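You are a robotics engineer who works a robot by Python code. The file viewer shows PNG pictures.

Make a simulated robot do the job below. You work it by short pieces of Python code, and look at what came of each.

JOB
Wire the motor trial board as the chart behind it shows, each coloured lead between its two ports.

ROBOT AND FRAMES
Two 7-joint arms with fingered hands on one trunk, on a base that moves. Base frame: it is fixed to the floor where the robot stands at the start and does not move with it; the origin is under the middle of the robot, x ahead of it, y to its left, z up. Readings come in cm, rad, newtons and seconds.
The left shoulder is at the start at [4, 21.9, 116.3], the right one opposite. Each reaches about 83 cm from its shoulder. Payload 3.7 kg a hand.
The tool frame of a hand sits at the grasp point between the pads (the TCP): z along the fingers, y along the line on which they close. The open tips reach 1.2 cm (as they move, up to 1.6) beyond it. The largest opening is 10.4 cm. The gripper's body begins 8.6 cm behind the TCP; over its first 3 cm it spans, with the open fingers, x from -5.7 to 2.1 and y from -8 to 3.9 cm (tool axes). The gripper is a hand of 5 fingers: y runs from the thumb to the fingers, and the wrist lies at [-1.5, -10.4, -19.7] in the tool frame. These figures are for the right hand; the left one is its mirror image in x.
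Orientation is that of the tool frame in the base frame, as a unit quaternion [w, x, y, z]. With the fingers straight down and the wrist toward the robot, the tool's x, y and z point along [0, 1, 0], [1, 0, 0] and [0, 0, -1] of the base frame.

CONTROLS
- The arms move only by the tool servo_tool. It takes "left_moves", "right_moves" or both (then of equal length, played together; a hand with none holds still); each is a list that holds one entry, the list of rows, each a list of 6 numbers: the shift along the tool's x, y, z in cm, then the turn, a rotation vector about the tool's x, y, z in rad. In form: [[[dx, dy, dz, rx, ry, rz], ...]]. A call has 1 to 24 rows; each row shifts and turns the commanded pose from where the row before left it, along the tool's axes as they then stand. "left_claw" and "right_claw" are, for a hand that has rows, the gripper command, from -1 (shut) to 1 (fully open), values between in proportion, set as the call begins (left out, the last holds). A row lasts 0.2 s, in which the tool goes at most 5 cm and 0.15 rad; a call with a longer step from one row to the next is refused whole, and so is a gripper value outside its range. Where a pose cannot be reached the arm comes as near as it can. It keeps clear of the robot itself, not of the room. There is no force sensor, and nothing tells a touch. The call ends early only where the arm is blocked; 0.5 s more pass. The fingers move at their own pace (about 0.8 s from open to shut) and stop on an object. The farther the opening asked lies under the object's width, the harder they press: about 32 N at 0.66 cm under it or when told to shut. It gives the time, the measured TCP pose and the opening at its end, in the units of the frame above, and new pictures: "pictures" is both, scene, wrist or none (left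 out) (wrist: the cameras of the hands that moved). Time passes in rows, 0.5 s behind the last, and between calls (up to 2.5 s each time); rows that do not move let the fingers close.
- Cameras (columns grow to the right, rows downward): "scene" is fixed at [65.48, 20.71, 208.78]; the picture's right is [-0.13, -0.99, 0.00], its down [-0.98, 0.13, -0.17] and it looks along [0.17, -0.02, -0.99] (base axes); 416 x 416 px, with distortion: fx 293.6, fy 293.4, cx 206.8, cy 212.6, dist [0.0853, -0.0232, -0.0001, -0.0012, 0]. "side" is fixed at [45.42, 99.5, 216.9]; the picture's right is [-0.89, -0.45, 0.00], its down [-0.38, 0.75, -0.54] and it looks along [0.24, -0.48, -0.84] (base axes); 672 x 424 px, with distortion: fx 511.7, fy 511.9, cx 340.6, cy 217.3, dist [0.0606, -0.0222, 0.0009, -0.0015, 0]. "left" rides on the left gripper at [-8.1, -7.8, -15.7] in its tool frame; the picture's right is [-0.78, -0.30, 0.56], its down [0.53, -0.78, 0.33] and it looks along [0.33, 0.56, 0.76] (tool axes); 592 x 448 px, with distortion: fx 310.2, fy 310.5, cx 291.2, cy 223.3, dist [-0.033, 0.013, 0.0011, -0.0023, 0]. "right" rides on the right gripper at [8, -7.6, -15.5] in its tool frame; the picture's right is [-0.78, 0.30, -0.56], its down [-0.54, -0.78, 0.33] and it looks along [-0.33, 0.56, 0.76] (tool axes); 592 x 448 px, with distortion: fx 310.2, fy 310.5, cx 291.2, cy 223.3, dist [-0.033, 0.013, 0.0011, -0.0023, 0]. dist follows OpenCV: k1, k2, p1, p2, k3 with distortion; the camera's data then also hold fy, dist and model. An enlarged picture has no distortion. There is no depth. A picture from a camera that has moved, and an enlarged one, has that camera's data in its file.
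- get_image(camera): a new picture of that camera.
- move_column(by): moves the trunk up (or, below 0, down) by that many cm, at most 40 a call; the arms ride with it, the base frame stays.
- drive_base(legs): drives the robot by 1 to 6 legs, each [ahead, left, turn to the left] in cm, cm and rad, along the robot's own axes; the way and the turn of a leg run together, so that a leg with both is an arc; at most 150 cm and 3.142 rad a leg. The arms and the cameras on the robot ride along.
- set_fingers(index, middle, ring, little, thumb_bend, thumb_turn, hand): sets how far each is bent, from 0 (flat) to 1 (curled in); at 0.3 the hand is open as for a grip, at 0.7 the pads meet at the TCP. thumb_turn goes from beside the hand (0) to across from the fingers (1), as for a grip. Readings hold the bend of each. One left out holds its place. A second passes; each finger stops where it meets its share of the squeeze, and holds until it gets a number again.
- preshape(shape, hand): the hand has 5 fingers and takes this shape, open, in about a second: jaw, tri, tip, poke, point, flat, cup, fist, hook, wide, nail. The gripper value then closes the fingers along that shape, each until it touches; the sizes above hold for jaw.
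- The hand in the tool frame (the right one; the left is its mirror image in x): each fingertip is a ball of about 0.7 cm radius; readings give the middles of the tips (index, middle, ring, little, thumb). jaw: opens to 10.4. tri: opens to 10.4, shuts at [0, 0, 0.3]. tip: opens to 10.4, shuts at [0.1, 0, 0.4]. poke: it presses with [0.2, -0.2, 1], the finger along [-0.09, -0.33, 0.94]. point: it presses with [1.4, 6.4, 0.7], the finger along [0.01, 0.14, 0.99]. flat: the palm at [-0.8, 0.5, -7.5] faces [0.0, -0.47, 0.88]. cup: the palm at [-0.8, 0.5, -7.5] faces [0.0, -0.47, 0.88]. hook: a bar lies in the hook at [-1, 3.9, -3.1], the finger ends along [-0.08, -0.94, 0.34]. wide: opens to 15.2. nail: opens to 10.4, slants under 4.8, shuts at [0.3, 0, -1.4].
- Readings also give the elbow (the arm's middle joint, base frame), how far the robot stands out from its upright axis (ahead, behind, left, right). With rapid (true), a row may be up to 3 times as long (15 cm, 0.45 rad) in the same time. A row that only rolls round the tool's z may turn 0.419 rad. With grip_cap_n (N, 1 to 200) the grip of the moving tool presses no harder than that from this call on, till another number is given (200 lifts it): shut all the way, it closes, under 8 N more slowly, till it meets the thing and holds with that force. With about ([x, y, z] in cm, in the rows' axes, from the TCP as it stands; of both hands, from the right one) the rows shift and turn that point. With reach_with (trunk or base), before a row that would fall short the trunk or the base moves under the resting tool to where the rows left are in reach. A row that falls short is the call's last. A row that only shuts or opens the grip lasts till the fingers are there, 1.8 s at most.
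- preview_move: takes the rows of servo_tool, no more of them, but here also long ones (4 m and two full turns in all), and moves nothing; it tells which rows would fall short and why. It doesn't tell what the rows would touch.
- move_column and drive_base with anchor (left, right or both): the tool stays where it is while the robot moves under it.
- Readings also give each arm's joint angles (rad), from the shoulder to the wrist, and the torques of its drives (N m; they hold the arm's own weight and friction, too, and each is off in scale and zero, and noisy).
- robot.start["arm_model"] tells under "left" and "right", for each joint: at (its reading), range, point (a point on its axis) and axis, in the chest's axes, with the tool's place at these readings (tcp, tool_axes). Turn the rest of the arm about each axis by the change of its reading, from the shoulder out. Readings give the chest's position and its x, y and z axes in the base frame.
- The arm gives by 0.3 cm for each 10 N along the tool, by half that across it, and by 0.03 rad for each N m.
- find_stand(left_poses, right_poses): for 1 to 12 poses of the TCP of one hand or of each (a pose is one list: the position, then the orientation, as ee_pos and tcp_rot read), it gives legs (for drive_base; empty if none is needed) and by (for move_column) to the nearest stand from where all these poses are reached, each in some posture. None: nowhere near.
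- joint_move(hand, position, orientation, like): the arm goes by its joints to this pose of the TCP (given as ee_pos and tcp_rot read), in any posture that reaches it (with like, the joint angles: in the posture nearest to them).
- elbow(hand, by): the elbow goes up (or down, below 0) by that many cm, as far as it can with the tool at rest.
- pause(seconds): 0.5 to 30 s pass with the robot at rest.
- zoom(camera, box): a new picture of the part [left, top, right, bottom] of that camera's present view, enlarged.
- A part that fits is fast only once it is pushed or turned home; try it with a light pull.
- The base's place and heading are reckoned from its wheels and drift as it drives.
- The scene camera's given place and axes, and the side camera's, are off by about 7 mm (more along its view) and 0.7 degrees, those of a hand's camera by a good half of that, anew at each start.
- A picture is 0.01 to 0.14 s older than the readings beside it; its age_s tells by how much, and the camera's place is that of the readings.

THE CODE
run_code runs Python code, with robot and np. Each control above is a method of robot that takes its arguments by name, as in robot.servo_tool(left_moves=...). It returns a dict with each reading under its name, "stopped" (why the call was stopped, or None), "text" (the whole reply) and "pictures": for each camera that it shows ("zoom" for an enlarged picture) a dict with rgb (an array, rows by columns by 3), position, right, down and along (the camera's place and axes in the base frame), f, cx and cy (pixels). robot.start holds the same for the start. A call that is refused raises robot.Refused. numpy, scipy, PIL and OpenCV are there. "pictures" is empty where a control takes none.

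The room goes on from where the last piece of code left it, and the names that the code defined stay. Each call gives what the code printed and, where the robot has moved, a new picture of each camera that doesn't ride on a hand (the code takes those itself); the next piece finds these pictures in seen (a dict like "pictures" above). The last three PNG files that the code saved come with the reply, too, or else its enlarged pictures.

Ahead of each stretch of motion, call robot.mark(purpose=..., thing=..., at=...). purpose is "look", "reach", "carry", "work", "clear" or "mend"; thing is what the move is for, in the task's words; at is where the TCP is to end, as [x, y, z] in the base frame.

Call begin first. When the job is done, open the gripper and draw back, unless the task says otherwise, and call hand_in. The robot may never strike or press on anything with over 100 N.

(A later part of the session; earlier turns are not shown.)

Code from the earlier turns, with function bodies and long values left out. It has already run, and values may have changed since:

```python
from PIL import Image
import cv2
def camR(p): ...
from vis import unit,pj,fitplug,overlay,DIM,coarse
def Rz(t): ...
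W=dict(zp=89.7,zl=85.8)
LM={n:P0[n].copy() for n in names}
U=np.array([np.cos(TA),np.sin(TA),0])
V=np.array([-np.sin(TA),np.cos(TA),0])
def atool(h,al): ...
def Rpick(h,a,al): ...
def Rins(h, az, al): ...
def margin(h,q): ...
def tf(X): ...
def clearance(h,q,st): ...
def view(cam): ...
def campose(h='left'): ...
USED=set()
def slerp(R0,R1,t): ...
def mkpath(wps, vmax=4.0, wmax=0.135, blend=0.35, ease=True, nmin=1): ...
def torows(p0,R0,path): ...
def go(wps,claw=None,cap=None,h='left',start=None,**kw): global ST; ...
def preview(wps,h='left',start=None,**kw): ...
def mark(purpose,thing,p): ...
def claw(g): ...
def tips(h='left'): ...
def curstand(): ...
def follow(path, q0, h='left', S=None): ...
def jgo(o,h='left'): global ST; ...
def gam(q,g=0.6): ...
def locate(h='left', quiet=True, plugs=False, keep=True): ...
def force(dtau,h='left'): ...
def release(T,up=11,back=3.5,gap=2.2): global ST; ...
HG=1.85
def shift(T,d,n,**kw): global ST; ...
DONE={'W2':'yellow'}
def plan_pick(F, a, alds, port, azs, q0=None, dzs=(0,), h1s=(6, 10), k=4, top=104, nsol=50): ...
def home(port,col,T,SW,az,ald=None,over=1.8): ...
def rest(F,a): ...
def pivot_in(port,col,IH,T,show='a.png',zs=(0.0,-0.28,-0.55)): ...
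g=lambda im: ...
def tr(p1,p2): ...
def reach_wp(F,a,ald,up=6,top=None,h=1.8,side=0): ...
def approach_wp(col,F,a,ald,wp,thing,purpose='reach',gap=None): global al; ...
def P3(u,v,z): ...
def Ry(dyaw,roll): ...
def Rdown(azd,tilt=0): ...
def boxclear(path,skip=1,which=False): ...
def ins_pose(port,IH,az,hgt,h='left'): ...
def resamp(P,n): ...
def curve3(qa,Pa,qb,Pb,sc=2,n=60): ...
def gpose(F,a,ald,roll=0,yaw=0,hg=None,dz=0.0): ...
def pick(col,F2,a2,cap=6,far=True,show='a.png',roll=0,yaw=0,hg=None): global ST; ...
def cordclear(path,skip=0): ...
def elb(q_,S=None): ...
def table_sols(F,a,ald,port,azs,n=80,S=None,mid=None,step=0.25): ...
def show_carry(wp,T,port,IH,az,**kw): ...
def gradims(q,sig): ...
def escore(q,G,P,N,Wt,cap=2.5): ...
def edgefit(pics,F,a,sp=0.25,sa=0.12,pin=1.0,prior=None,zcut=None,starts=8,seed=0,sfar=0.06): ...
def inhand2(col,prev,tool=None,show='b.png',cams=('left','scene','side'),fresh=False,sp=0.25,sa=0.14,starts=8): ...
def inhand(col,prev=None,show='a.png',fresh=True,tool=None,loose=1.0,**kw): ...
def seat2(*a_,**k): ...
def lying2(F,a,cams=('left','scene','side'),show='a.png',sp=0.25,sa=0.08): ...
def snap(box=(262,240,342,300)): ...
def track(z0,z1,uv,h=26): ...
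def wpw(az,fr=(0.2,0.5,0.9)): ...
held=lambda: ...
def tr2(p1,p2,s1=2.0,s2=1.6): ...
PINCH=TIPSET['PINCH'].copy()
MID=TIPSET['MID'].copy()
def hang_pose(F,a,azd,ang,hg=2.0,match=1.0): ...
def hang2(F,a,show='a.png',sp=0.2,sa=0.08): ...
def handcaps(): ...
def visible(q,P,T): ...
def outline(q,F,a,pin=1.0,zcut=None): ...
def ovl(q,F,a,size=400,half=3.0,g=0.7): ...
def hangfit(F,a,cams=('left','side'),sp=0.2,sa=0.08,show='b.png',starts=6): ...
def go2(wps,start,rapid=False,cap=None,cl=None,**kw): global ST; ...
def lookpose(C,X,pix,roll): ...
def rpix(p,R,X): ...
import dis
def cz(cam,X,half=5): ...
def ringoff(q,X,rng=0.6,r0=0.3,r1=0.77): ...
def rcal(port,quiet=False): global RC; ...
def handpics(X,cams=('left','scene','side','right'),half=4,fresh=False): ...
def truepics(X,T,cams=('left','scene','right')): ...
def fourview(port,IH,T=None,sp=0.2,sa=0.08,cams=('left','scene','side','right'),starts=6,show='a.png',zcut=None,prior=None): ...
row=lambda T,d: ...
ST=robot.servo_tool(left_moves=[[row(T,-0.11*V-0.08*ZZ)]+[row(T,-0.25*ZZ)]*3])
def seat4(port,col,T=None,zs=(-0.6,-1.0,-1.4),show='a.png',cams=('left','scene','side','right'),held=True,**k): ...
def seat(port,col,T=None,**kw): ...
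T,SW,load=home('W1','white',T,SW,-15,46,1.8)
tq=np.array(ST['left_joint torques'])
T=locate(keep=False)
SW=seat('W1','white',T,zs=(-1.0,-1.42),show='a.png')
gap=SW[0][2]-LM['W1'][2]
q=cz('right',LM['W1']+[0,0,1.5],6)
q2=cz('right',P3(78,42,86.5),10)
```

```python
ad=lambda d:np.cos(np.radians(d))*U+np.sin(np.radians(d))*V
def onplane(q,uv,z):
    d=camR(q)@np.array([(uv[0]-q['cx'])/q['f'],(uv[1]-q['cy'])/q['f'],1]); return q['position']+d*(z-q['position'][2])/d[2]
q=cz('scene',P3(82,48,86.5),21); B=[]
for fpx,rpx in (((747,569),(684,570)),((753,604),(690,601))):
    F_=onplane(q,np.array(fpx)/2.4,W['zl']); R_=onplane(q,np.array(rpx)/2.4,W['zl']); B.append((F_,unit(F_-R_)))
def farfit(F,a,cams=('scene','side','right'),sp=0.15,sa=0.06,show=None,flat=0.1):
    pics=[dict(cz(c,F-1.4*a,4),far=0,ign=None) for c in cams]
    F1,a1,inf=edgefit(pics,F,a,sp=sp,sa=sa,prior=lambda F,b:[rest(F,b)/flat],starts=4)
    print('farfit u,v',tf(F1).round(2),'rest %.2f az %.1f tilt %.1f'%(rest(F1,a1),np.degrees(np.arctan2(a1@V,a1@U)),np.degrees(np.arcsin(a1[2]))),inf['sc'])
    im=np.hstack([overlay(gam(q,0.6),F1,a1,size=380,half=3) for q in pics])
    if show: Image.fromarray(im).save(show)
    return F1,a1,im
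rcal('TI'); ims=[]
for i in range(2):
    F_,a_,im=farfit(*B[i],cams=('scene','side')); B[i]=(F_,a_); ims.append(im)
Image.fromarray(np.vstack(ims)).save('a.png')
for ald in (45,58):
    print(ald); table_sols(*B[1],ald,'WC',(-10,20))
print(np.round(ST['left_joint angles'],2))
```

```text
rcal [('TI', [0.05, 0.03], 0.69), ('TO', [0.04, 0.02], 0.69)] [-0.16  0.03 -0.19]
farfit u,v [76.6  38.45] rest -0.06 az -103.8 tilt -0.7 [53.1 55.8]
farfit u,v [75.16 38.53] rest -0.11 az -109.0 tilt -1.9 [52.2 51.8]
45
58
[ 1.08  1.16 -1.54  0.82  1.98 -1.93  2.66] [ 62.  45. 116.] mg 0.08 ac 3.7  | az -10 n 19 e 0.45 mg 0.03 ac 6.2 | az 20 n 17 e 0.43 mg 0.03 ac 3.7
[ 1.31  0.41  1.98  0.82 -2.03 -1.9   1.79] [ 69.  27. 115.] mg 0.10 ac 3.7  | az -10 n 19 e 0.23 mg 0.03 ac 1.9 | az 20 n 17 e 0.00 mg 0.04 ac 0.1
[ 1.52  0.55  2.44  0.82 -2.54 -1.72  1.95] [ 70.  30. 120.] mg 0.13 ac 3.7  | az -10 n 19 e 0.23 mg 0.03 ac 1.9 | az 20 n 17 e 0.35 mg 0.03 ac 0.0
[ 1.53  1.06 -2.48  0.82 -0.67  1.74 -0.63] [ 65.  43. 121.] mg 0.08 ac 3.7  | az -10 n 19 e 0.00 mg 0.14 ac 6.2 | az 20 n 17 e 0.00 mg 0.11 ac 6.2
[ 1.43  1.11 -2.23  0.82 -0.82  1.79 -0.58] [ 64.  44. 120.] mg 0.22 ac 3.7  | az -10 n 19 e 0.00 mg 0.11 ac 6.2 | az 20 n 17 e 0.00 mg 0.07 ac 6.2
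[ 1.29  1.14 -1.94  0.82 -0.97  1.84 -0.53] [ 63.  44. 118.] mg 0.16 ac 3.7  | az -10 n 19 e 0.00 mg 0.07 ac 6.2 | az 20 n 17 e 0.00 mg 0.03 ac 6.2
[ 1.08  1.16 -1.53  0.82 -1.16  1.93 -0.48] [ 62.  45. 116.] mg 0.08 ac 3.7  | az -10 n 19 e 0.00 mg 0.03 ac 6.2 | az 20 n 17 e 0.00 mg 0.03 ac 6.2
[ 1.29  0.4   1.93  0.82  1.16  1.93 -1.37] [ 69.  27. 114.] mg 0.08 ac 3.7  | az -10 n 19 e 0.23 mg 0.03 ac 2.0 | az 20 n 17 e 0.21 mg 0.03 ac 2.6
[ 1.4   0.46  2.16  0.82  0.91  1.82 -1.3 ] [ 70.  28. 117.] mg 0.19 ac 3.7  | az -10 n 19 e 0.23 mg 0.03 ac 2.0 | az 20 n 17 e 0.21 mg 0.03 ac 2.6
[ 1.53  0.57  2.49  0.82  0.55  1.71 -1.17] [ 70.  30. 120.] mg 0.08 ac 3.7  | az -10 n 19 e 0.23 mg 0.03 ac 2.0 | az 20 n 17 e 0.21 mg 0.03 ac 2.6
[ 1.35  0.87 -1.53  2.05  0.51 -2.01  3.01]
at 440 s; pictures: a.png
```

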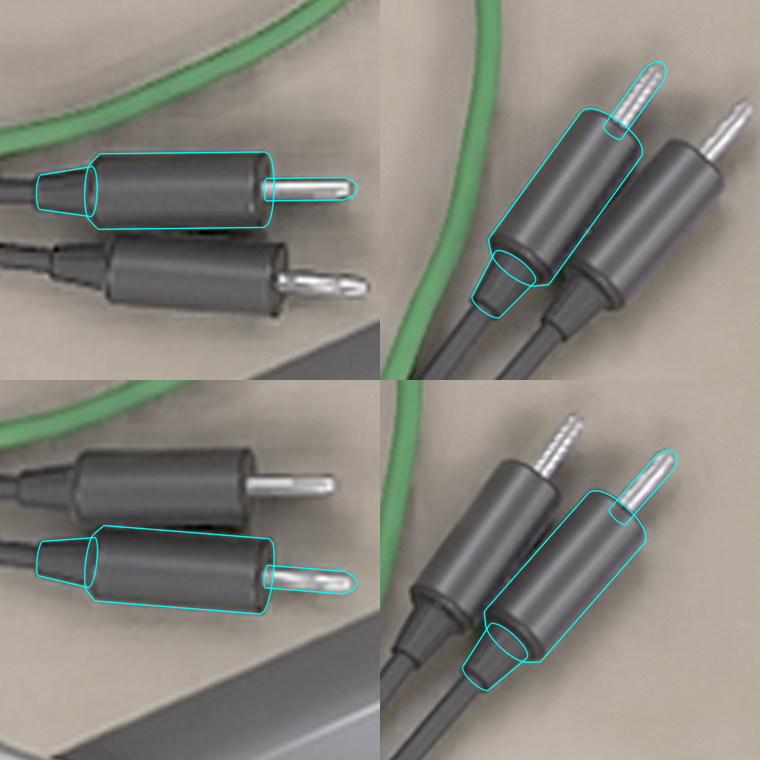

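```python
am=unit((B[0][1]+B[1][1])*[1,1,0]); Fm=(B[0][0]+B[1][0])/2; azm=np.degrees(np.arctan2(am@V,am@U)); print(azm,tf(Fm))
def hpose(P,head,pitch):
    R=Rins('left',np.radians(head),np.radians(90-pitch)); return P-R@PINCH,R
G=Fm-0.9*am; G[2]=W['zl']+0.12
T0=campose()
for pitch in (55,65,75,85):
    Tg=hpose(G,azm,pitch); up=lambda T,h:(T[0]+[0,0,h],T[1])
    wp=[((T0[0]+Tg[0])/2*[1,1,0]+[0,0,103],slerp(T0[1],Tg[1],0.6)),up(Tg,6),up(Tg,2)]
    dr=[Tg,hpose(P3(74.5,32,G[2]),-112,pitch),hpose(P3(71.5,25.5,G[2]),-125,pitch),hpose(P3(66,21,G[2]),-145,pitch),hpose(P3(62,19.5,G[2]),-155,pitch)]
    path=mkpath([T0]+wp); p2=mkpath([wp[-1]]+dr); qs,e=follow(path+p2,ST['left_joint angles'])
    print(pitch,len(path),len(p2),'e %.2f'%e,qs[len(path)].round(2),qs[-1].round(2),'mg %.2f ac %.1f'%(min(margin('left',x) for x in qs[2:]),min(clearance('left',x,curstand()) for x in qs)),boxclear(path+p2,1,True),preview(wp+dr,start=T0)['text'].split('\n')[0][:150])
for azz in (-135,-155):
    print(azz); table_sols(P3(62,19.5,W['zl']),ad(azz),48,'WC',(-10,))
```

```text
-106.38121640992746 [75.88  38.488]
55 14 10 e 0.00 [-0.22  1.75 -0.85  1.48  0.54  0.66  1.63] [-0.24  1.4  -0.36  1.92 -0.95  0.76  2.44] mg 0.18 ac 10.9 (0.99, 16, (2, 7)) left hand would fall short: row 10 (row 10: the arm can't take that pose from this posture; short by 1.8 cm and 0.07 rad; another posture of the arm r
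65 15 10 e 0.00 [-0.34  1.87 -0.8   1.63  0.82  0.49  1.33] [-0.89  2.   -0.11  2.06  0.33  0.31  1.29] mg 0.18 ac 12.8 (1.36, 16, (10, 7)) every row is in reach
75 15 10 e 0.00 [ 1.07  1.8  -1.8   1.77  2.2  -0.22 -0.41] [ 0.61  1.59 -1.33  2.19  1.65 -0.38 -0.31] mg 0.18 ac 14.3 (1.45, 22, (10, 7)) every row is in reach
85 15 10 e 0.00 [ 0.88  1.81 -1.61  1.9   1.04 -0.22  0.69] [ 0.83  1.61 -1.58  2.32  0.96 -0.38  0.24] mg 0.19 ac 15.2 (1.49, 17, (10, 7)) every row is in reach
-135
[ 1.36  1.04 -1.97  1.57  2.16 -1.64  2.92] [ 65.  42. 119.] mg 0.08 ac 8.3  | az -10 n 17 e 0.45 mg 0.03 ac 10.1
[ 1.54 -0.27  2.24  1.57 -2.25 -1.56  1.47] [ 64.   6. 121.] mg 0.13 ac 5.2  | az -10 n 17 e 0.22 mg 0.03 ac 1.3
[ 1.68  0.9  -2.49  1.57 -0.74  1.45 -0.39] [ 67.  38. 124.] mg 0.08 ac 8.3  | az -10 n 17 e 0.00 mg 0.15 ac 10.1
[ 1.47  1.01 -2.13  1.57 -0.92  1.58 -0.26] [ 66.  41. 120.] mg 0.43 ac 8.3  | az -10 n 17 e 0.00 mg 0.16 ac 10.1
[ 1.24  1.06 -1.79  1.57 -1.04  1.69 -0.19] [ 64.  43. 117.] mg 0.31 ac 8.3  | az -10 n 17 e 0.00 mg 0.07 ac 10.1
[ 0.86  1.05 -1.26  1.57 -1.2   1.87 -0.1 ] [ 62.  43. 112.] mg 0.13 ac 8.3  | az -10 n 17 e 0.00 mg 0.04 ac 10.1
[ 1.47 -0.32  2.13  1.57  0.97  1.63 -1.72] [ 63.   5. 119.] mg 0.08 ac 4.6  | az -10 n 17 e 0.22 mg 0.03 ac 1.3
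[ 1.68 -0.13  2.49  1.57  0.68  1.41 -1.52] [ 66.   9. 125.] mg 0.08 ac 6.7  | az -10 n 17 e 0.22 mg 0.03 ac 1.3
-155
[ 1.12  0.93 -1.6   1.54  1.88 -1.93  2.84] [ 65.  39. 114.] mg 0.08 ac 8.5  | az -10 n 17 e 0.45 mg 0.03 ac 10.2
[ 1.66 -0.29  2.46  1.54 -2.57 -1.36  1.51] [ 63.   5. 124.] mg 0.11 ac 4.9  | az -10 n 17 e 0.22 mg 0.03 ac 1.5
[ 1.66  0.74 -2.47  1.54 -0.87  1.54 -0.51] [ 69.  33. 124.] mg 0.10 ac 8.5  | az -10 n 17 e 0.00 mg 0.16 ac 10.2
[ 1.47  0.86 -2.13  1.54 -1.05  1.7  -0.4 ] [ 68.  37. 120.] mg 0.30 ac 8.5  | az -10 n 17 e 0.00 mg 0.12 ac 10.2
[ 1.23  0.92 -1.76  1.54 -1.2   1.86 -0.33] [ 66.  39. 116.] mg 0.15 ac 8.5  | az -10 n 17 e 0.00 mg 0.04 ac 10.2
[ 1.67 -0.28  2.48  1.54  0.55  1.35 -1.62] [ 63.   5. 125.] mg 0.09 ac 5.0  | az -10 n 17 e 0.22 mg 0.03 ac 1.5
at 440 s; pictures: scene, side
```

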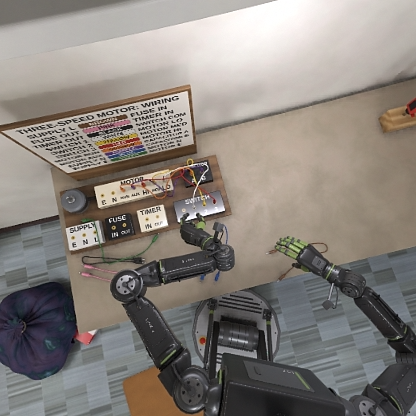

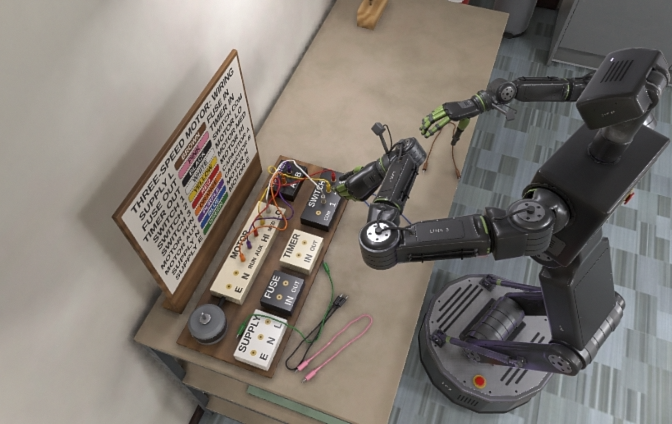

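```python
dis.dis(jgo)
def npose(P,azp,pitch):
    R=Rpick('left',ad(azp),np.radians(pitch)); return P-R@PINCH,R
O=plan_pick(Fm+0.95*am,am,(66,),'WC',(-10,))
print(O[0])
```

```text
34           RESUME                   0

  36           LOAD_GLOBAL              1 (toread + NULL)
               LOAD_FAST                0 (o)
               LOAD_CONST               1 (4)
               BINARY_SUBSCR
               CALL_FUNCTION_EX         0
               UNPACK_SEQUENCE          2
               STORE_FAST_STORE_FAST   35 (pos, quat)
               LOAD_GLOBAL              2 (robot)
               LOAD_ATTR                5 (joint_move + NULL|self)
               LOAD_FAST_LOAD_FAST     18 (h, pos)
               LOAD_FAST_LOAD_FAST     48 (quat, o)
               LOAD_CONST               2 (3)
               BINARY_SUBSCR
               GET_ITER
               LOAD_FAST_AND_CLEAR      4 (x)
               SWAP                     2
       L1:     BUILD_LIST               0
               SWAP                     2
               GET_ITER
       L2:     FOR_ITER                14 (to L3)
               STORE_FAST               4 (x)
               LOAD_GLOBAL              7 (float + NULL)
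               LOAD_FAST                4 (x)
               CALL                     1
               LIST_APPEND              2
               JUMP_BACKWARD           16 (to L2)
       L3:     END_FOR
               POP_TOP
       L4:     SWAP                     2
               STORE_FAST               4 (x)
               LOAD_CONST               3 (('hand', 'position', 'orientation', 'like'))
               CALL_KW                  4
               STORE_GLOBAL             4 (ST)

  37           LOAD_GLOBAL              8 (ST)
               LOAD_CONST               4 ('stopped')
               BINARY_SUBSCR
               TO_BOOL
               POP_JUMP_IF_FALSE       19 (to L5)
               LOAD_GLOBAL             11 (print + NULL)
               LOAD_CONST               5 ('STOPPED')
               LOAD_GLOBAL              8 (ST)
               LOAD_CONST               4 ('stopped')
               BINARY_SUBSCR
               CALL                     2
               POP_TOP

  38   L5:     LOAD_GLOBAL             11 (print + NULL)
               LOAD_CONST               6 ('jgo off')
               LOAD_GLOBAL             13 (pose + NULL)
               LOAD_FAST                1 (h)
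               LOAD_CONST               7 (('h',))
               CALL_KW                  1
               LOAD_CONST               8 (0)
               BINARY_SUBSCR
               LOAD_FAST                0 (o)
               LOAD_CONST               1 (4)
               BINARY_SUBSCR
               LOAD_CONST               8 (0)
               BINARY_SUBSCR
               BINARY_OP               10 (-)
               LOAD_ATTR               15 (round + NULL|self)
               LOAD_CONST               9 (2)
               CALL                     1
               LOAD_CONST              10 ('q')
               LOAD_GLOBAL             16 (np)
               LOAD_ATTR               15 (round + NULL|self)
               LOAD_GLOBAL              8 (ST)
               LOAD_FAST                1 (h)
               LOAD_CONST              11 ('_joint angles')
               BINARY_OP                0 (+)
               BINARY_SUBSCR
               LOAD_CONST               9 (2)
               CALL                     2
               LOAD_ATTR               19 (tolist + NULL|self)
               CALL                     0
               LOAD_CONST              12 ('gap')
               LOAD_GLOBAL              8 (ST)
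               LOAD_FAST                1 (h)
               LOAD_CONST              13 ('_finger_gap')
               BINARY_OP                0 (+)
               BINARY_SUBSCR
               LOAD_CONST              14 ('t')
               LOAD_GLOBAL              8 (ST)
               LOAD_CONST              15 ('clock')
               BINARY_SUBSCR
               CALL                     8
               POP_TOP
               RETURN_CONST             0 (None)

  --   L6:     SWAP                     2
               POP_TOP

  36           SWAP                     2
               STORE_FAST               4 (x)
               RERAISE                  0
ExceptionTable:
  L1 to L4 -> L6 [7]
34.7 al 66 dz 0 h1 6 [1.8, 1.2, -2.4, 1.1, 2.3, -1.8, 2.9] L=32 rot=120 dev=4.2 sink=0.9 hc=4.6 ac=10.4 mg=0.13 over=0 top=104 soft=3.2 
     -> az -10 [0.5, 0.7, -0.8, 1.7, -0.5, -1.7, 2.9] e=0.369 mg=0.07 ac=6.9 n=21
34.9 al 66 dz 0 h1 10 [2.0, 1.2, -2.4, 1.1, 2.2, -1.9, 2.9] L=31 rot=118 dev=4.7 sink=1.5 hc=6 ac=14 mg=0.08 over=0 top=104 soft=3.6 
     -> az -10 [0.5, 0.7, -0.8, 1.7, -0.5, -1.7, 2.9] e=0.369 mg=0.07 ac=6.9 n=21
(np.float64(34.73759872098697), {'L': 32, 'rot': 120, 'dev': np.float64(4.2), 'sink': np.float64(0.9), 'hc': np.float64(4.6), 'ac': np.float64(10.4), 'mg': np.float64(0.13), 'over': 0, 'top': 104, 'soft': np.float64(3.2)}, 66, array([ 1.826,  1.194, -2.438,  1.1  ,  2.251, -1.778,  2.857]), (array([70.806, 48.421, 92.863]), array([[-0.149, -0.987, -0.066],
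       [-0.901,  0.163, -0.401],
       [ 0.407,  0.   , -0.914]])), (np.float64(27.81452529751812), {'e': np.float64(0.369), 'mg': np.float64(0.07), 'ac': np.float64(6.9), 'n': 21}, -10, array([ 0.457,  0.654, -0.842,  1.691, -0.469, -1.651,  2.934])), 0, 6)
at 440 s; pictures: none, as the robot has not moved
```

```python
def carrywp(TG,port,I,az,top=101,lead=0.75,hgt=1.4,first=2.5):
    # turn about the upright first, tip the plug over after
    T1=ins_pose(port,I,az,hgt); p0,R0=TG; h=lambda R:np.arctan2(R[1,1],R[0,1]); dy=(h(T1[1])-h(R0)+np.pi)%(2*np.pi)-np.pi; R1=Rz(-dy)@T1[1]
    out=[(p0+[0,0,first],Rz(0.12*dy)@R0)]
    for fp,fy,fr,z in ((0.25,lead*0.8,0.2,top-3),(0.6,min(1,lead*1.25),0.6,top),(0.92,1,0.95,T1[0][2]+4.5)):
        p=p0+(T1[0]-p0)*fp; p[2]=z; out.append((p,Rz(fy*dy)@slerp(R0,R1,fr)))
    return out+[(T1[0]+[0,0,1.5],T1[1]),T1]
q0=O[0][3]; z=G[2]
for azz,endp in ((-150,(62,21)),(-170,(61,21))):
    dr=[npose(G,azm,66),npose(P3(75.5,32,z),-112,66),npose(P3(73.5,26,z),(-112+azz)/2,62),npose(P3(68,22,z),azz+8,57),npose(P3(*endp,z),azz,54)]
    path=mkpath([O[0][4]]+dr); qs,e=follow(path,q0); print(azz,len(path),'e %.2f'%e,qs[-1].round(2),'mg %.2f ac %.1f'%(min(margin('left',x) for x in qs),min(clearance('left',x,curstand()) for x in qs)),boxclear(path,1,True))
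    TG=npose(P3(*endp,z),azz,50); I=(MID+1.8*atool('left',np.radians(50)),atool('left',np.radians(50)))
    for port,az_ in (('WC',-15),('WC',-30),('TO',-10),('TO',-25)):
        p2=mkpath([TG]+carrywp(TG,port,I,az_)+[ins_pose(port,I,az_,-2.5)]); q2,e=follow(p2,qs[-1]); print('   ',port,az_,len(p2),'e %.2f'%e,q2[-1].round(2),'mg %.2f ac %.1f'%(min(margin('left',x) for x in q2),min(clearance('left',x,curstand()) for x in q2)),boxclear(p2[2:-2],1,True))
```

```text
-150 11 e 0.00 [ 1.45  0.97 -2.06  1.7   2.01 -1.65  2.95] mg 0.05 ac 5.1 (1.13, 10, (10, 7))
    WC -15 17 e 0.00 [ 0.85  0.85 -1.27  1.76  0.07 -1.69  2.95] mg 0.04 ac 11.5 (3.86, 12, (11, 20))
    WC -30 19 e 0.00 [ 0.98  1.02 -1.5   1.85  0.09 -1.4   2.95] mg 0.05 ac 11.2 (4.19, 14, (11, 20))
    TO -10 17 e 0.00 [ 0.66  1.08 -1.09  1.82  0.09 -1.58  2.96] mg 0.04 ac 11.5 (5.37, 12, (2, 1))
    TO -25 18 e 0.00 [ 0.75  1.26 -1.3   1.88  0.07 -1.27  2.96] mg 0.04 ac 11.3 (5.25, 13, (2, 1))
-170 13 e 0.00 [ 1.46  0.86 -2.08  1.78  1.87 -1.73  2.84] mg 0.07 ac 5.1 (1.13, 12, (10, 7))
    WC -15 16 e 0.00 [ 0.85  0.85 -1.27  1.76  0.07 -1.69  2.94] mg 0.04 ac 11.6 (3.82, 11, (11, 20))
    WC -30 17 e 0.00 [ 0.98  1.02 -1.5   1.85  0.09 -1.4   2.95] mg 0.05 ac 11.6 (4.27, 12, (11, 20))
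    TO -10 16 e 0.00 [ 0.66  1.08 -1.09  1.82  0.09 -1.58  2.96] mg 0.04 ac 11.6 (5.45, 11, (2, 1))
    TO -25 17 e 0.00 [ 0.75  1.26 -1.3   1.88  0.07 -1.27  2.96] mg 0.04 ac 11.6 (5.06, 12, (2, 1))
at 440 s; pictures: none, as the robot has not moved
```

```python
Tg=npose(G,azm,66); mark('reach','plugs of the black lead',Tg[0]); jgo(O[0]); view('left')
print(preview([Tg]+dr[1:],start=campose())['text'][:250])
go([(Tg[0]+[0,0,1.9],Tg[1])],start=campose(),vmax=3.0,claw=claw(3.2),cap=4); view('left'); T=campose(); print(tips())
ims=[]; B2=[]
for F_,a_ in B:
    pics=handpics(F_-1.4*a_,('left','side','scene')); F1,a1,inf=edgefit(pics,F_,a_,sp=0.15,sa=0.03,prior=lambda F,b:[rest(F,b)/0.1],starts=4,sfar=0.25)
    print(inf['sc'],inf['T'].round(2),(F1-F_).round(2),'tool',(T[1].T@(F1-0.9*a1-T[0])).round(2)); B2.append((F1,a1)); ims.append(np.hstack([overlay(gam(q,0.6),F1+inf['T']*q['far'],a1,size=400,half=4,pts=[T[0]+T[1]@t for t in tips()]) for q in pics]))
Image.fromarray(np.vstack(ims)).save('a.png')
```

```text
jgo off [0.11 0.01 0.01] q [1.78, 1.23, -2.33, 1.12, 2.2, -1.81, 2.88] gap 2.31 t 443.1
every row is in reach
left fingertips at the last pose, as now bent (base frame): [[56.9, 29.7, 86.6], [59.8, 28.1, 91.2], [59.1, 27.6, 92.8], [58.7, 27.3, 94.0], [58.1, 26.0, 86.6]]
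go 2 rows; off [-0.09  0.01 -0.06] [0.1 0.2 0.4] gap 3.07 q [1.65, 1.18, -2.31, 1.06, 2.23, -1.73, 2.84]
(array([-0.08,  2.17,  0.51]), array([ 0.04, -2.38,  0.27]))
[51.   4.1 29.5] [-0.02  0.01  0.  ] [ 0.02 -0.02 -0.04] tool [-1.03 -0.69  1.93]
[51.2  2.1 17.3] [-0.04  0.    0.01] [ 0.01 -0.05 -0.03] tool [-0.71  0.64  2.12]
at 444 s; pictures: scene, side, a.png
```

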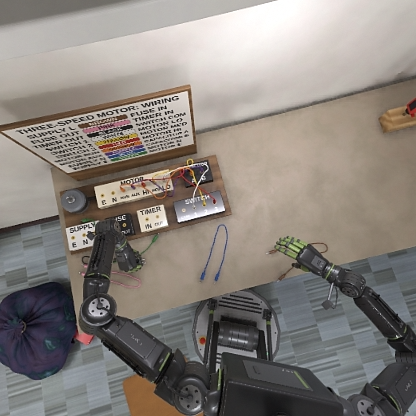

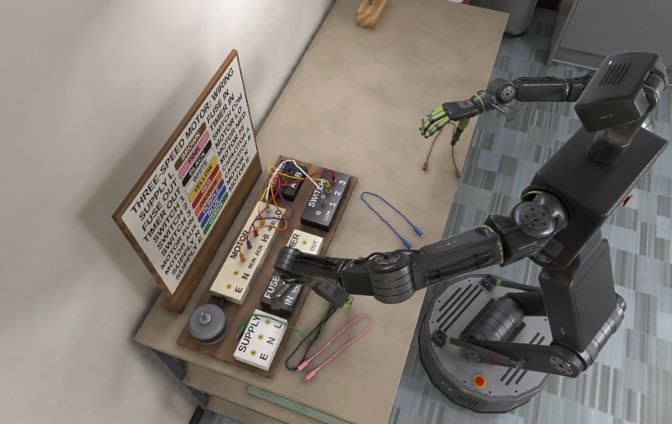

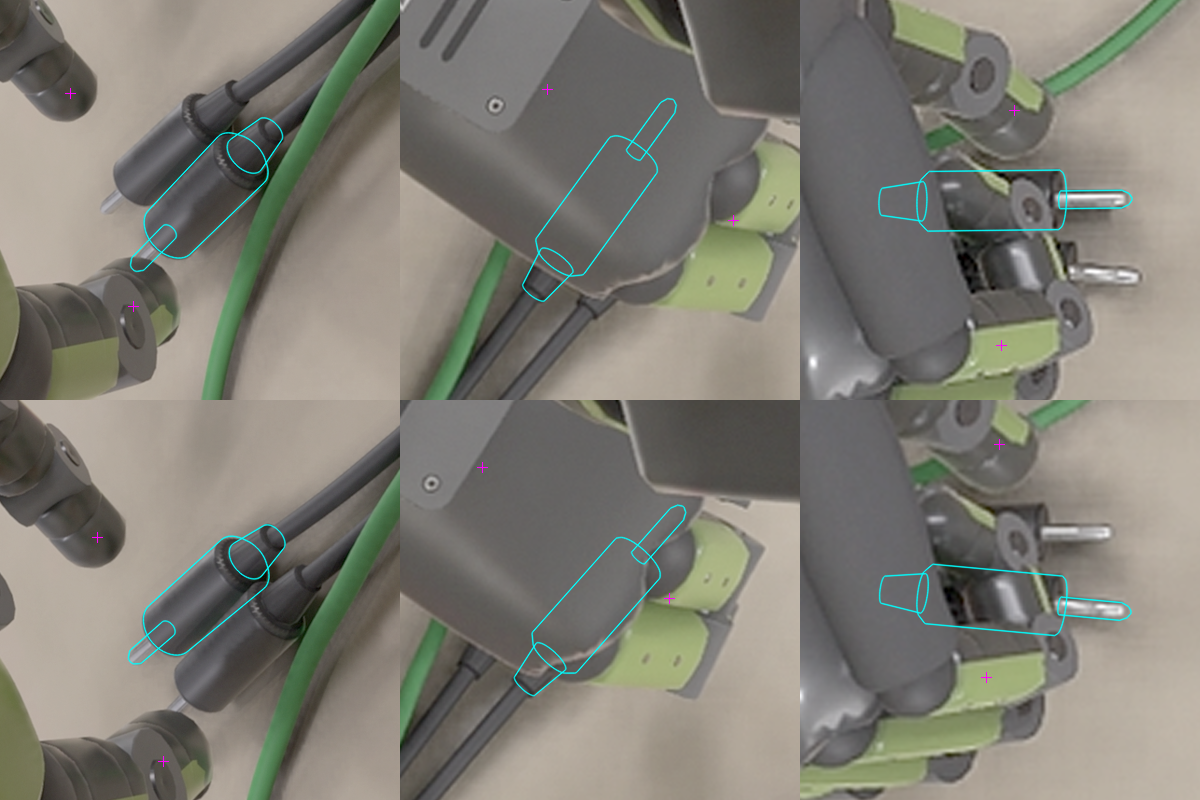

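```python
Gm=(B2[0][0]-0.8*B2[0][1]+B2[1][0]-0.8*B2[1][1])/2; Gm[2]=W['zl']+0.12; p,R=npose(Gm,azm,66); p=p+0.28*R[:,1]; tq=np.array(ST['left_joint torques'])
go([(p+[0,0,1.0],R),(p,R)],start=T,vmax=0.8,blend=0.2); print(force(np.array(ST['left_joint torques'])-tq),tips())
ST=robot.servo_tool(left_moves=[[[0.]*6]],left_claw=-1,grip_cap_n=4); print(tips(),ST['left_finger_gap'])
view('left'); T=campose(); ims=[cv2.resize(gam(cz(c,Gm,5),0.6)['rgb'],(592,450)) for c in ('left','right')]; Image.fromarray(np.hstack(ims)).save('a.png')
```

```text
go 4 rows; off [-0.07  0.02  0.46] [ 0.2  0.1 -0.2] gap 3.1 q [1.56, 1.18, -2.24, 1.04, 2.21, -1.71, 2.83]
[ 0.2 -0.5  0.9] (array([-0.08,  2.17,  0.51]), array([ 0.04, -2.38,  0.27]))
(array([-0.02,  1.49,  0.47]), array([-0.06, -1.97,  0.42])) 1.46
at 446 s; pictures: scene, side, a.png
```

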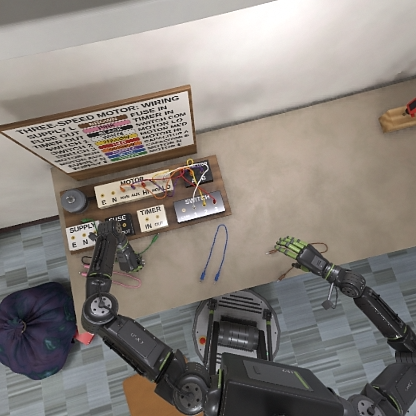

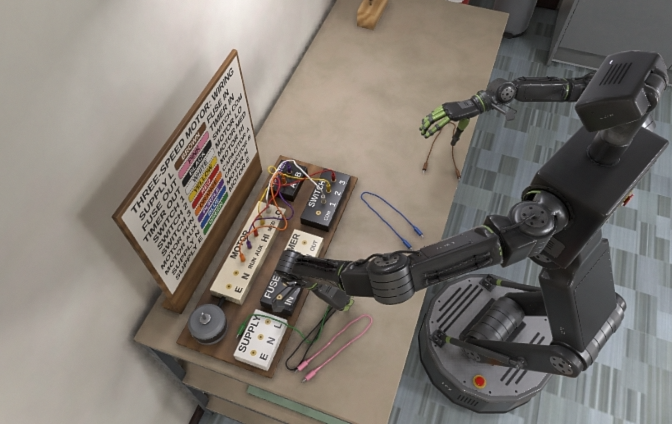

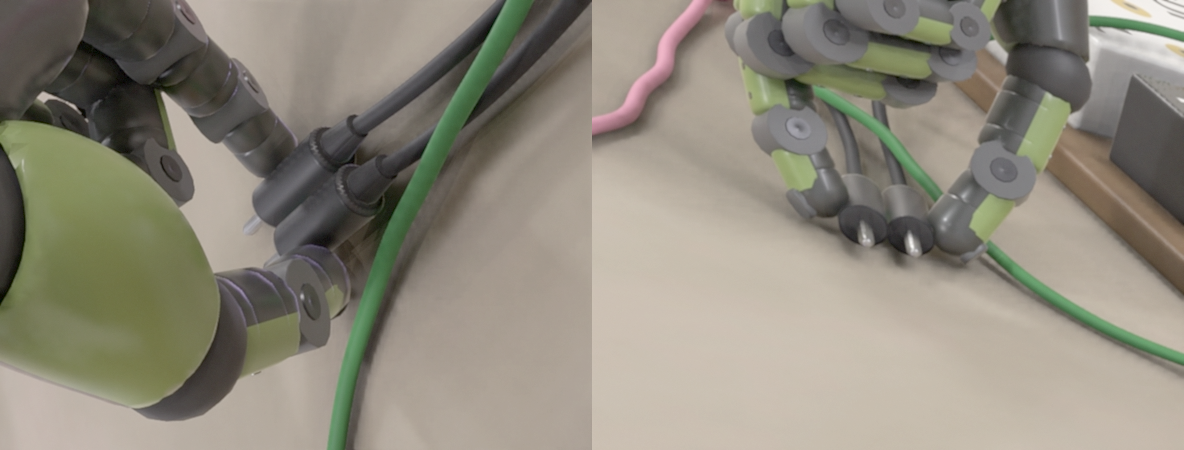

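```python
T=campose(); P0=T[0]+T[1]@PINCH; z=P0[2]+0.1; print(P0[2]-W['zl'])
dr=[npose(P3(75.3,33,z),-108,66),npose(P3(74.2,27,z),-128,63),npose(P3(69,22.5,z),-160,57),npose(P3(61.5,21,z),-178,53)]
r=preview(dr,start=T)['text'].split('\n')[0]; print(r); assert r.startswith('every')
mark('mend','black lead out of the green one',dr[-1][0]); go2(dr,T,vmax=2.6,wmax=0.12)
view('left'); T=campose(); P1=T[0]+T[1]@PINCH; print(P1[2]-W['zl']); view('side'); view('right')
ims=[cv2.resize(gam(cz(c,P1,5),0.6)['rgb'],(592,450)) for c in ('left','right')]; Image.fromarray(np.hstack(ims)).save('a.png')
q=cz('side',P3(78,40,86.5),24); Image.fromarray(cv2.resize(gam(q,0.75)['rgb'],None,fx=1.8,fy=1.8,interpolation=cv2.INTER_CUBIC)).save('b.png')
```

```text
0.35972814467947956
every row is in reach
go2 15 rows; off [-0.   -0.16  0.16] gap 0.01 clock 450.5 q [ 1.56  0.78 -2.2   1.79  1.87 -1.7   2.75] (array([-0.24,  0.39,  0.45]), array([ 0.02, -0.73,  0.33]))
0.23005270673768052
at 454 s; pictures: scene, side, a.png, b.png
```

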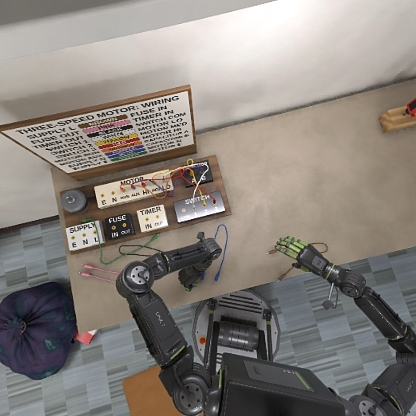

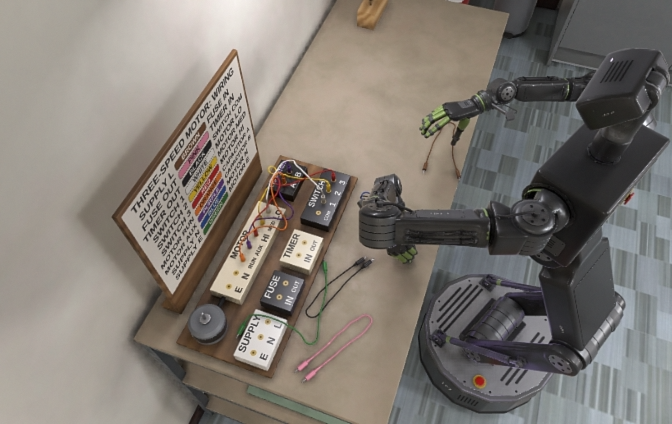

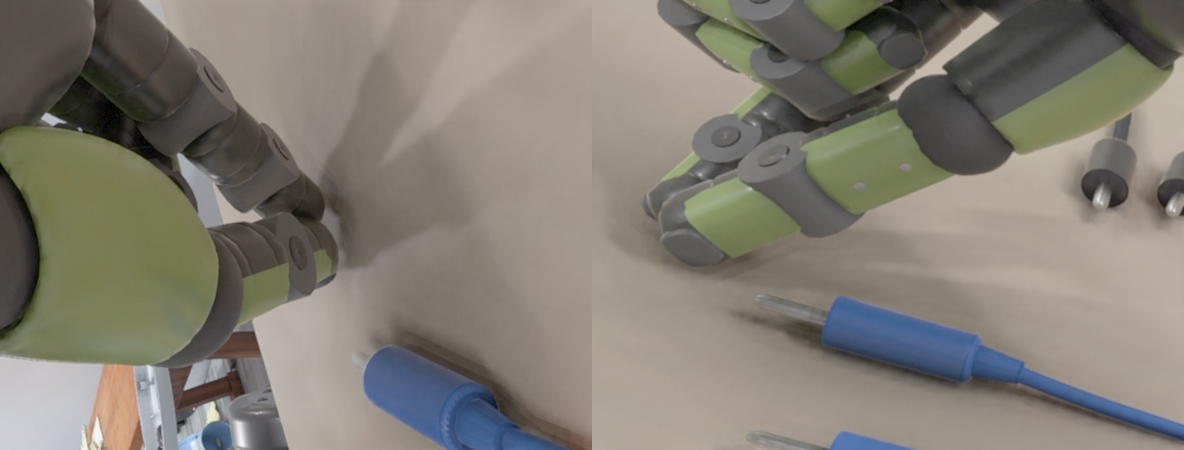

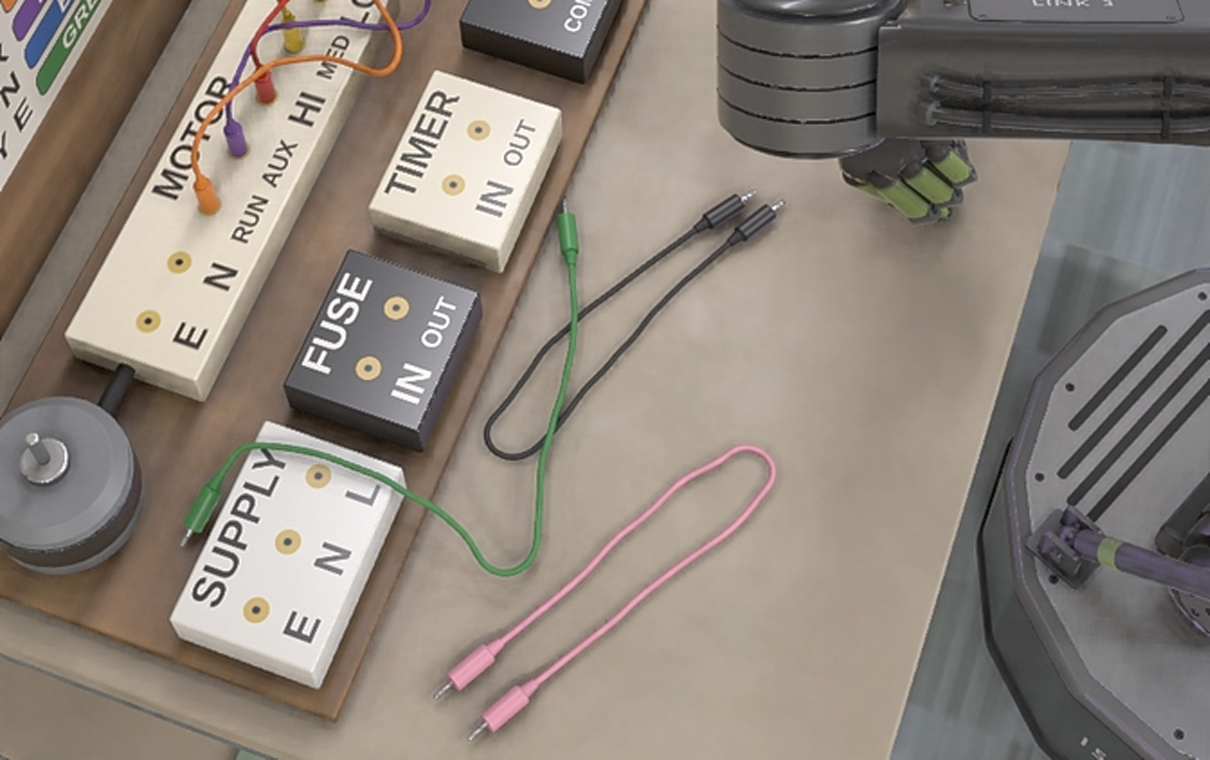

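```python
q=cz('side',P3(78,40,86.5),24); B=[]
for fpx,rpx in (((740,201),(706,221)),((771,211),(738,236))):
    F_=onplane(q,np.array(fpx)/1.8,W['zl']); R_=onplane(q,np.array(rpx)/1.8,W['zl']); B.append((F_,unit(F_-R_)))
rcal('TI'); ims=[]
for i in range(2):
    F_,a_,im=farfit(*B[i],cams=('side','right','scene'),sp=0.25,sa=0.1); B[i]=(F_,a_); ims.append(im)
Image.fromarray(np.vstack(ims)).save('a.png')
for hg in (0.5,1.85,2.7): d=B[0][0]-hg*B[0][1]-B[1][0]; print(hg,np.linalg.norm(d-(d@B[1][1])*B[1][1]).round(2),(d@B[1][1]).round(2))
print(np.round(ST['left_joint angles'],2))
```

```text
rcal: no ring
farfit u,v [74.18 24.91] rest -0.08 az -124.0 tilt 3.5 [52.6 55.2 11.8]
farfit u,v [72.06 24.96] rest -0.00 az -119.8 tilt 2.0 [60.2 52.8  6.1]
0.5 1.9 -1.52
1.85 1.99 -2.86
2.7 2.05 -3.71
[ 1.56  0.78 -2.2   1.79  1.87 -1.7   2.75]
at 461 s; pictures: a.png
```

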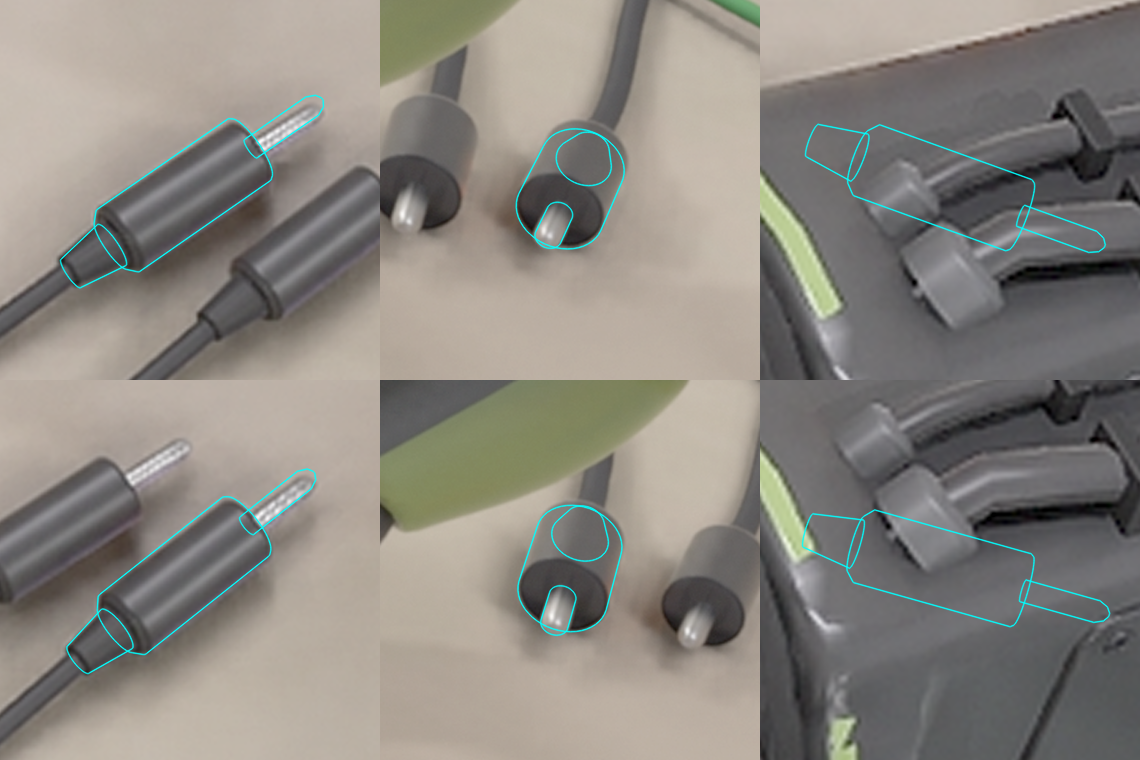

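```python
F0,a0=B[0]; a0=unit(a0*[1,1,0]); F0=np.r_[F0[:2],W['zl']]; azp=np.degrees(np.arctan2(a0@V,a0@U)); T=campose()
for pitch in (50,54,58):
    pg,Rg=npose(F0-1.85*a0,azp,pitch); y=Rg[:,1]; ps=pg-1.35*a0-0.65*y
    wp=[(T[0]+[0,0,3],T[1]),((T[0]+ps)/2+[0,0,5.5],slerp(T[1],Rg,0.6)),(ps+[0,0,4],Rg),(ps+[0,0,1.8],Rg)]
    path=mkpath([T]+wp+[(ps,Rg),(pg,Rg)]); qs,e=follow(path,ST['left_joint angles']); I=(MID+1.8*atool('left',np.radians(pitch)),atool('left',np.radians(pitch)))
    print(pitch,len(path),'e %.2f'%e,qs[-1].round(2),'mg %.2f ac %.1f'%(min(margin('left',x) for x in qs),min(clearance('left',x,curstand()) for x in qs)),boxclear(path,1,True),preview(wp+[(ps,Rg),(pg,Rg)],start=T)['text'].split('\n')[0][:160])
    for port,az_ in (('WC',-15),('TO',-15)):
        cw=carrywp((pg,Rg),port,I,az_); p2=mkpath([(pg,Rg)]+cw+[ins_pose(port,I,az_,-0.9)]); q2,e=follow(p2,qs[-1]); print('   ',port,az_,len(p2),'e %.2f'%e,q2[-1].round(2),'mg %.2f ac %.1f'%(min(margin('left',x) for x in q2),min(clearance('left',x,curstand()) for x in q2)),boxclear(p2[2:],1,True))
```

```text
50 11 e 0.00 [ 1.35  0.92 -1.97  0.95  2.24 -1.84  2.65] mg 0.10 ac 1.9 (0.94, 10, (10, 7)) every row is in reach
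    WC -15 19 e 0.00 [ 0.9   0.87 -1.3   1.79  0.12 -1.72  2.95] mg 0.04 ac 3.0 (1.31, 16, (2, 0))
    TO -15 19 e 0.00 [ 0.76  1.17 -1.22  1.88  0.13 -1.5   2.96] mg 0.04 ac 3.0 (1.31, 16, (2, 1))
54 11 e 0.00 [ 1.38  0.94 -2.    1.02  2.21 -1.8   2.73] mg 0.14 ac 2.8 (1.01, 10, (10, 7)) every row is in reach
    WC -15 19 e 0.00 [ 0.79  0.85 -1.19  1.79 -0.01 -1.71  2.94] mg 0.04 ac 3.9 (0.92, 16, (2, 0))
    TO -15 19 e 0.00 [ 0.56  1.14 -1.01  1.89  0.   -1.49  2.96] mg 0.04 ac 3.9 (0.92, 16, (2, 1))
58 11 e 0.00 [ 1.42  0.96 -2.02  1.09  2.17 -1.76  2.81] mg 0.17 ac 3.6 (1.08, 10, (10, 7)) every row is in reach
    WC -15 19 e 0.00 [ 0.68  0.83 -1.09  1.79 -0.14 -1.68  2.94] mg 0.04 ac 4.7 (0.54, 16, (2, 0))
    TO -15 19 e 0.00 [ 0.39  1.09 -0.83  1.89 -0.12 -1.47  2.95] mg 0.04 ac 4.7 (0.54, 16, (2, 1))
at 464 s; pictures: scene, side
```

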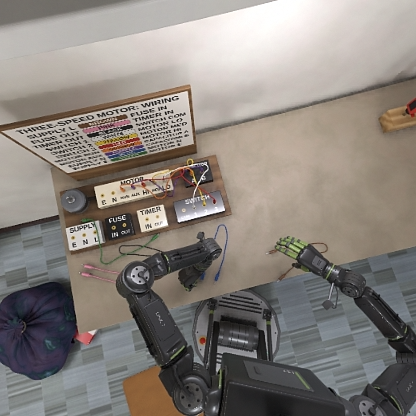

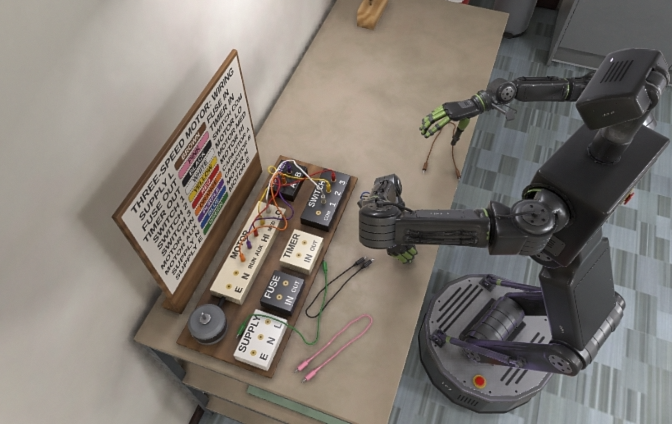

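```python
pitch=55; al=np.radians(pitch); pg,Rg=npose(F0-1.85*a0,azp,pitch); y=Rg[:,1]; ps=pg-1.35*a0-0.65*y; T=campose()
wp=[(T[0]+[0,0,3],T[1]),((T[0]+ps)/2+[0,0,5.5],slerp(T[1],Rg,0.6)),(ps+[0,0,4],Rg),(ps+[0,0,1.9],Rg)]
mark('reach','first plug of the black lead',pg); go(wp,start=T,claw=claw(2.2),cap=7); print(tips())
def both(B,cams=('left','side','scene','right'),show='a.png',sp=0.2):
    view('left'); T=campose(); ims=[]; B2=[]
    for F_,a_ in B:
        pics=handpics(F_-1.4*a_,cams); F1,a1,inf=edgefit(pics,F_,a_,sp=sp,sa=0.05,prior=lambda F,b:[rest(F,b)/0.1],starts=5,sfar=0.2)
        print(inf['sc'],inf['T'].round(2),(F1-F_).round(2),'az %.1f tilt %.1f rest %.2f'%(np.degrees(np.arctan2(a1@V,a1@U)),np.degrees(np.arcsin(a1[2])),rest(F1,a1))); B2.append((F1,a1)); ims.append(np.hstack([overlay(gam(q,0.6),F1+inf['T']*q['far'],a1,size=380,half=4,pts=[T[0]+T[1]@t for t in tips()]) for q in pics]))
    Image.fromarray(np.vstack(ims)).save(show); return B2
B2=both([(F0,a0),B[1]])
```

```text
go 10 rows; off [-0.21  0.02  0.11] [ 0.1 -0.   0.1] gap 2.19 q [1.49, 0.94, -2.12, 1.03, 2.26, -1.8, 2.72]
(array([0.  , 1.83, 0.41]), array([ 0.02, -1.82,  0.32]))
[47.3  1.8 29.5 52.4] [-0.13  0.13  0.09] [ 0.02 -0.09  0.02] az -123.9 tilt 0.7 rest -0.02
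[50.8  8.7 49.3 47.8] [-0.1   0.08  0.08] [ 0.01 -0.07 -0.08] az -120.0 tilt 0.6 rest -0.02
at 467 s; pictures: scene, side, a.png
```

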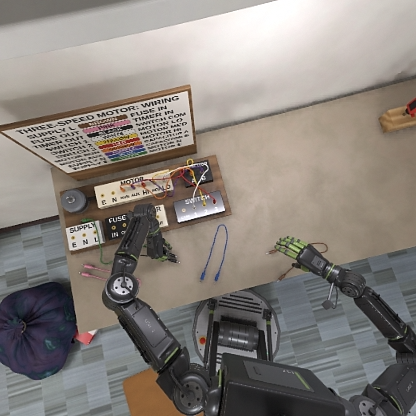

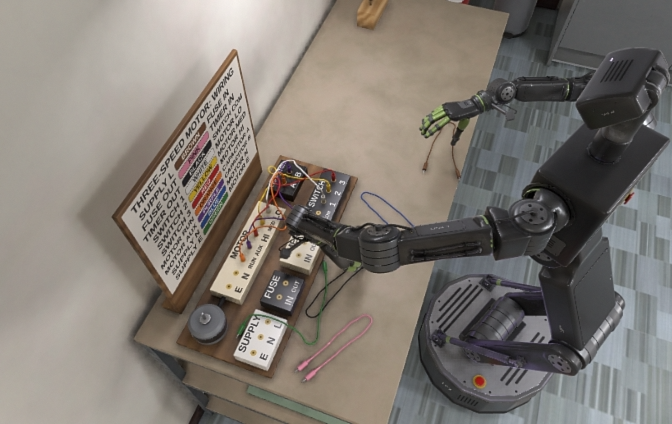

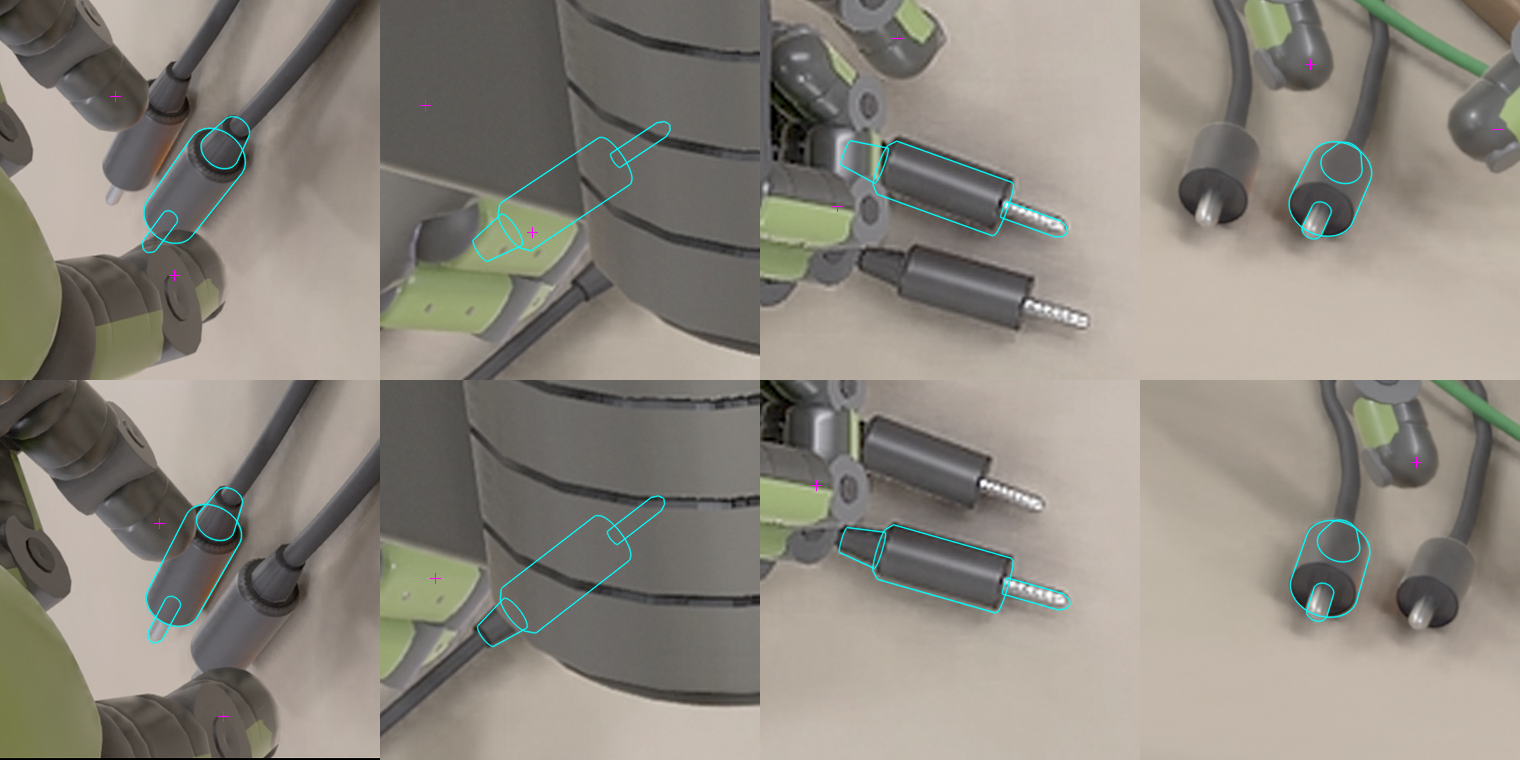

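```python
F0,a0=B2[0]; a0=unit(a0*[1,1,0]); F0=np.r_[F0[:2],W['zl']]; azp=np.degrees(np.arctan2(a0@V,a0@U)); pg,Rg=npose(F0-1.85*a0,azp,pitch); y=Rg[:,1]; T=campose()
ps=pg-1.35*a0-0.78*y; tq=np.array(ST['left_joint torques'])
pts=[ps+[0,0,1.1],ps+[0,0,0.45],ps+[0,0,0.15],ps+0.5*y+[0,0,0.12],ps+1.05*y+[0,0,0.12],ps+1.45*y+[0,0,0.12],ps+1.45*y+[0,0,0.12],pg-1.0*a0+0.1*y+[0,0,0.15],pg-0.4*a0+[0,0,0.15],pg+[0,0,0.12]]
ST=robot.servo_tool(left_moves=[torows(*T,[(p,Rg) for p in pts])]); print(ST['stopped'],force(np.array(ST['left_joint torques'])-tq),tips())
B3=both([(F0,a0),(B2[1][0]+1.4*y,B2[1][1])],sp=0.35)
T=campose(); F3,a3=B3[0]; e=T[0]+T[1]@PINCH-(F3-HG*a3); print('tips over axis %.2f side %.2f along %.2f'%(e[2],e@y,e@a3))
```

```text
None [0.6 2.5 4.9] (array([0.  , 1.83, 0.41]), array([ 0.06, -1.72,  0.33]))
[30.6  0.  28.6 43.5] [-0.03  0.01  0.02] [-0.07  0.09  0.09] az -123.6 tilt 2.0 rest -0.00
[33.9  2.8 38.7 20.6] [-0.13  0.2  -0.04] [ 0.21 -0.32 -0.09] az -113.7 tilt 0.5 rest -0.10
tips over axis 0.30 side 0.03 along -0.16
at 470 s; pictures: scene, side, a.png
```

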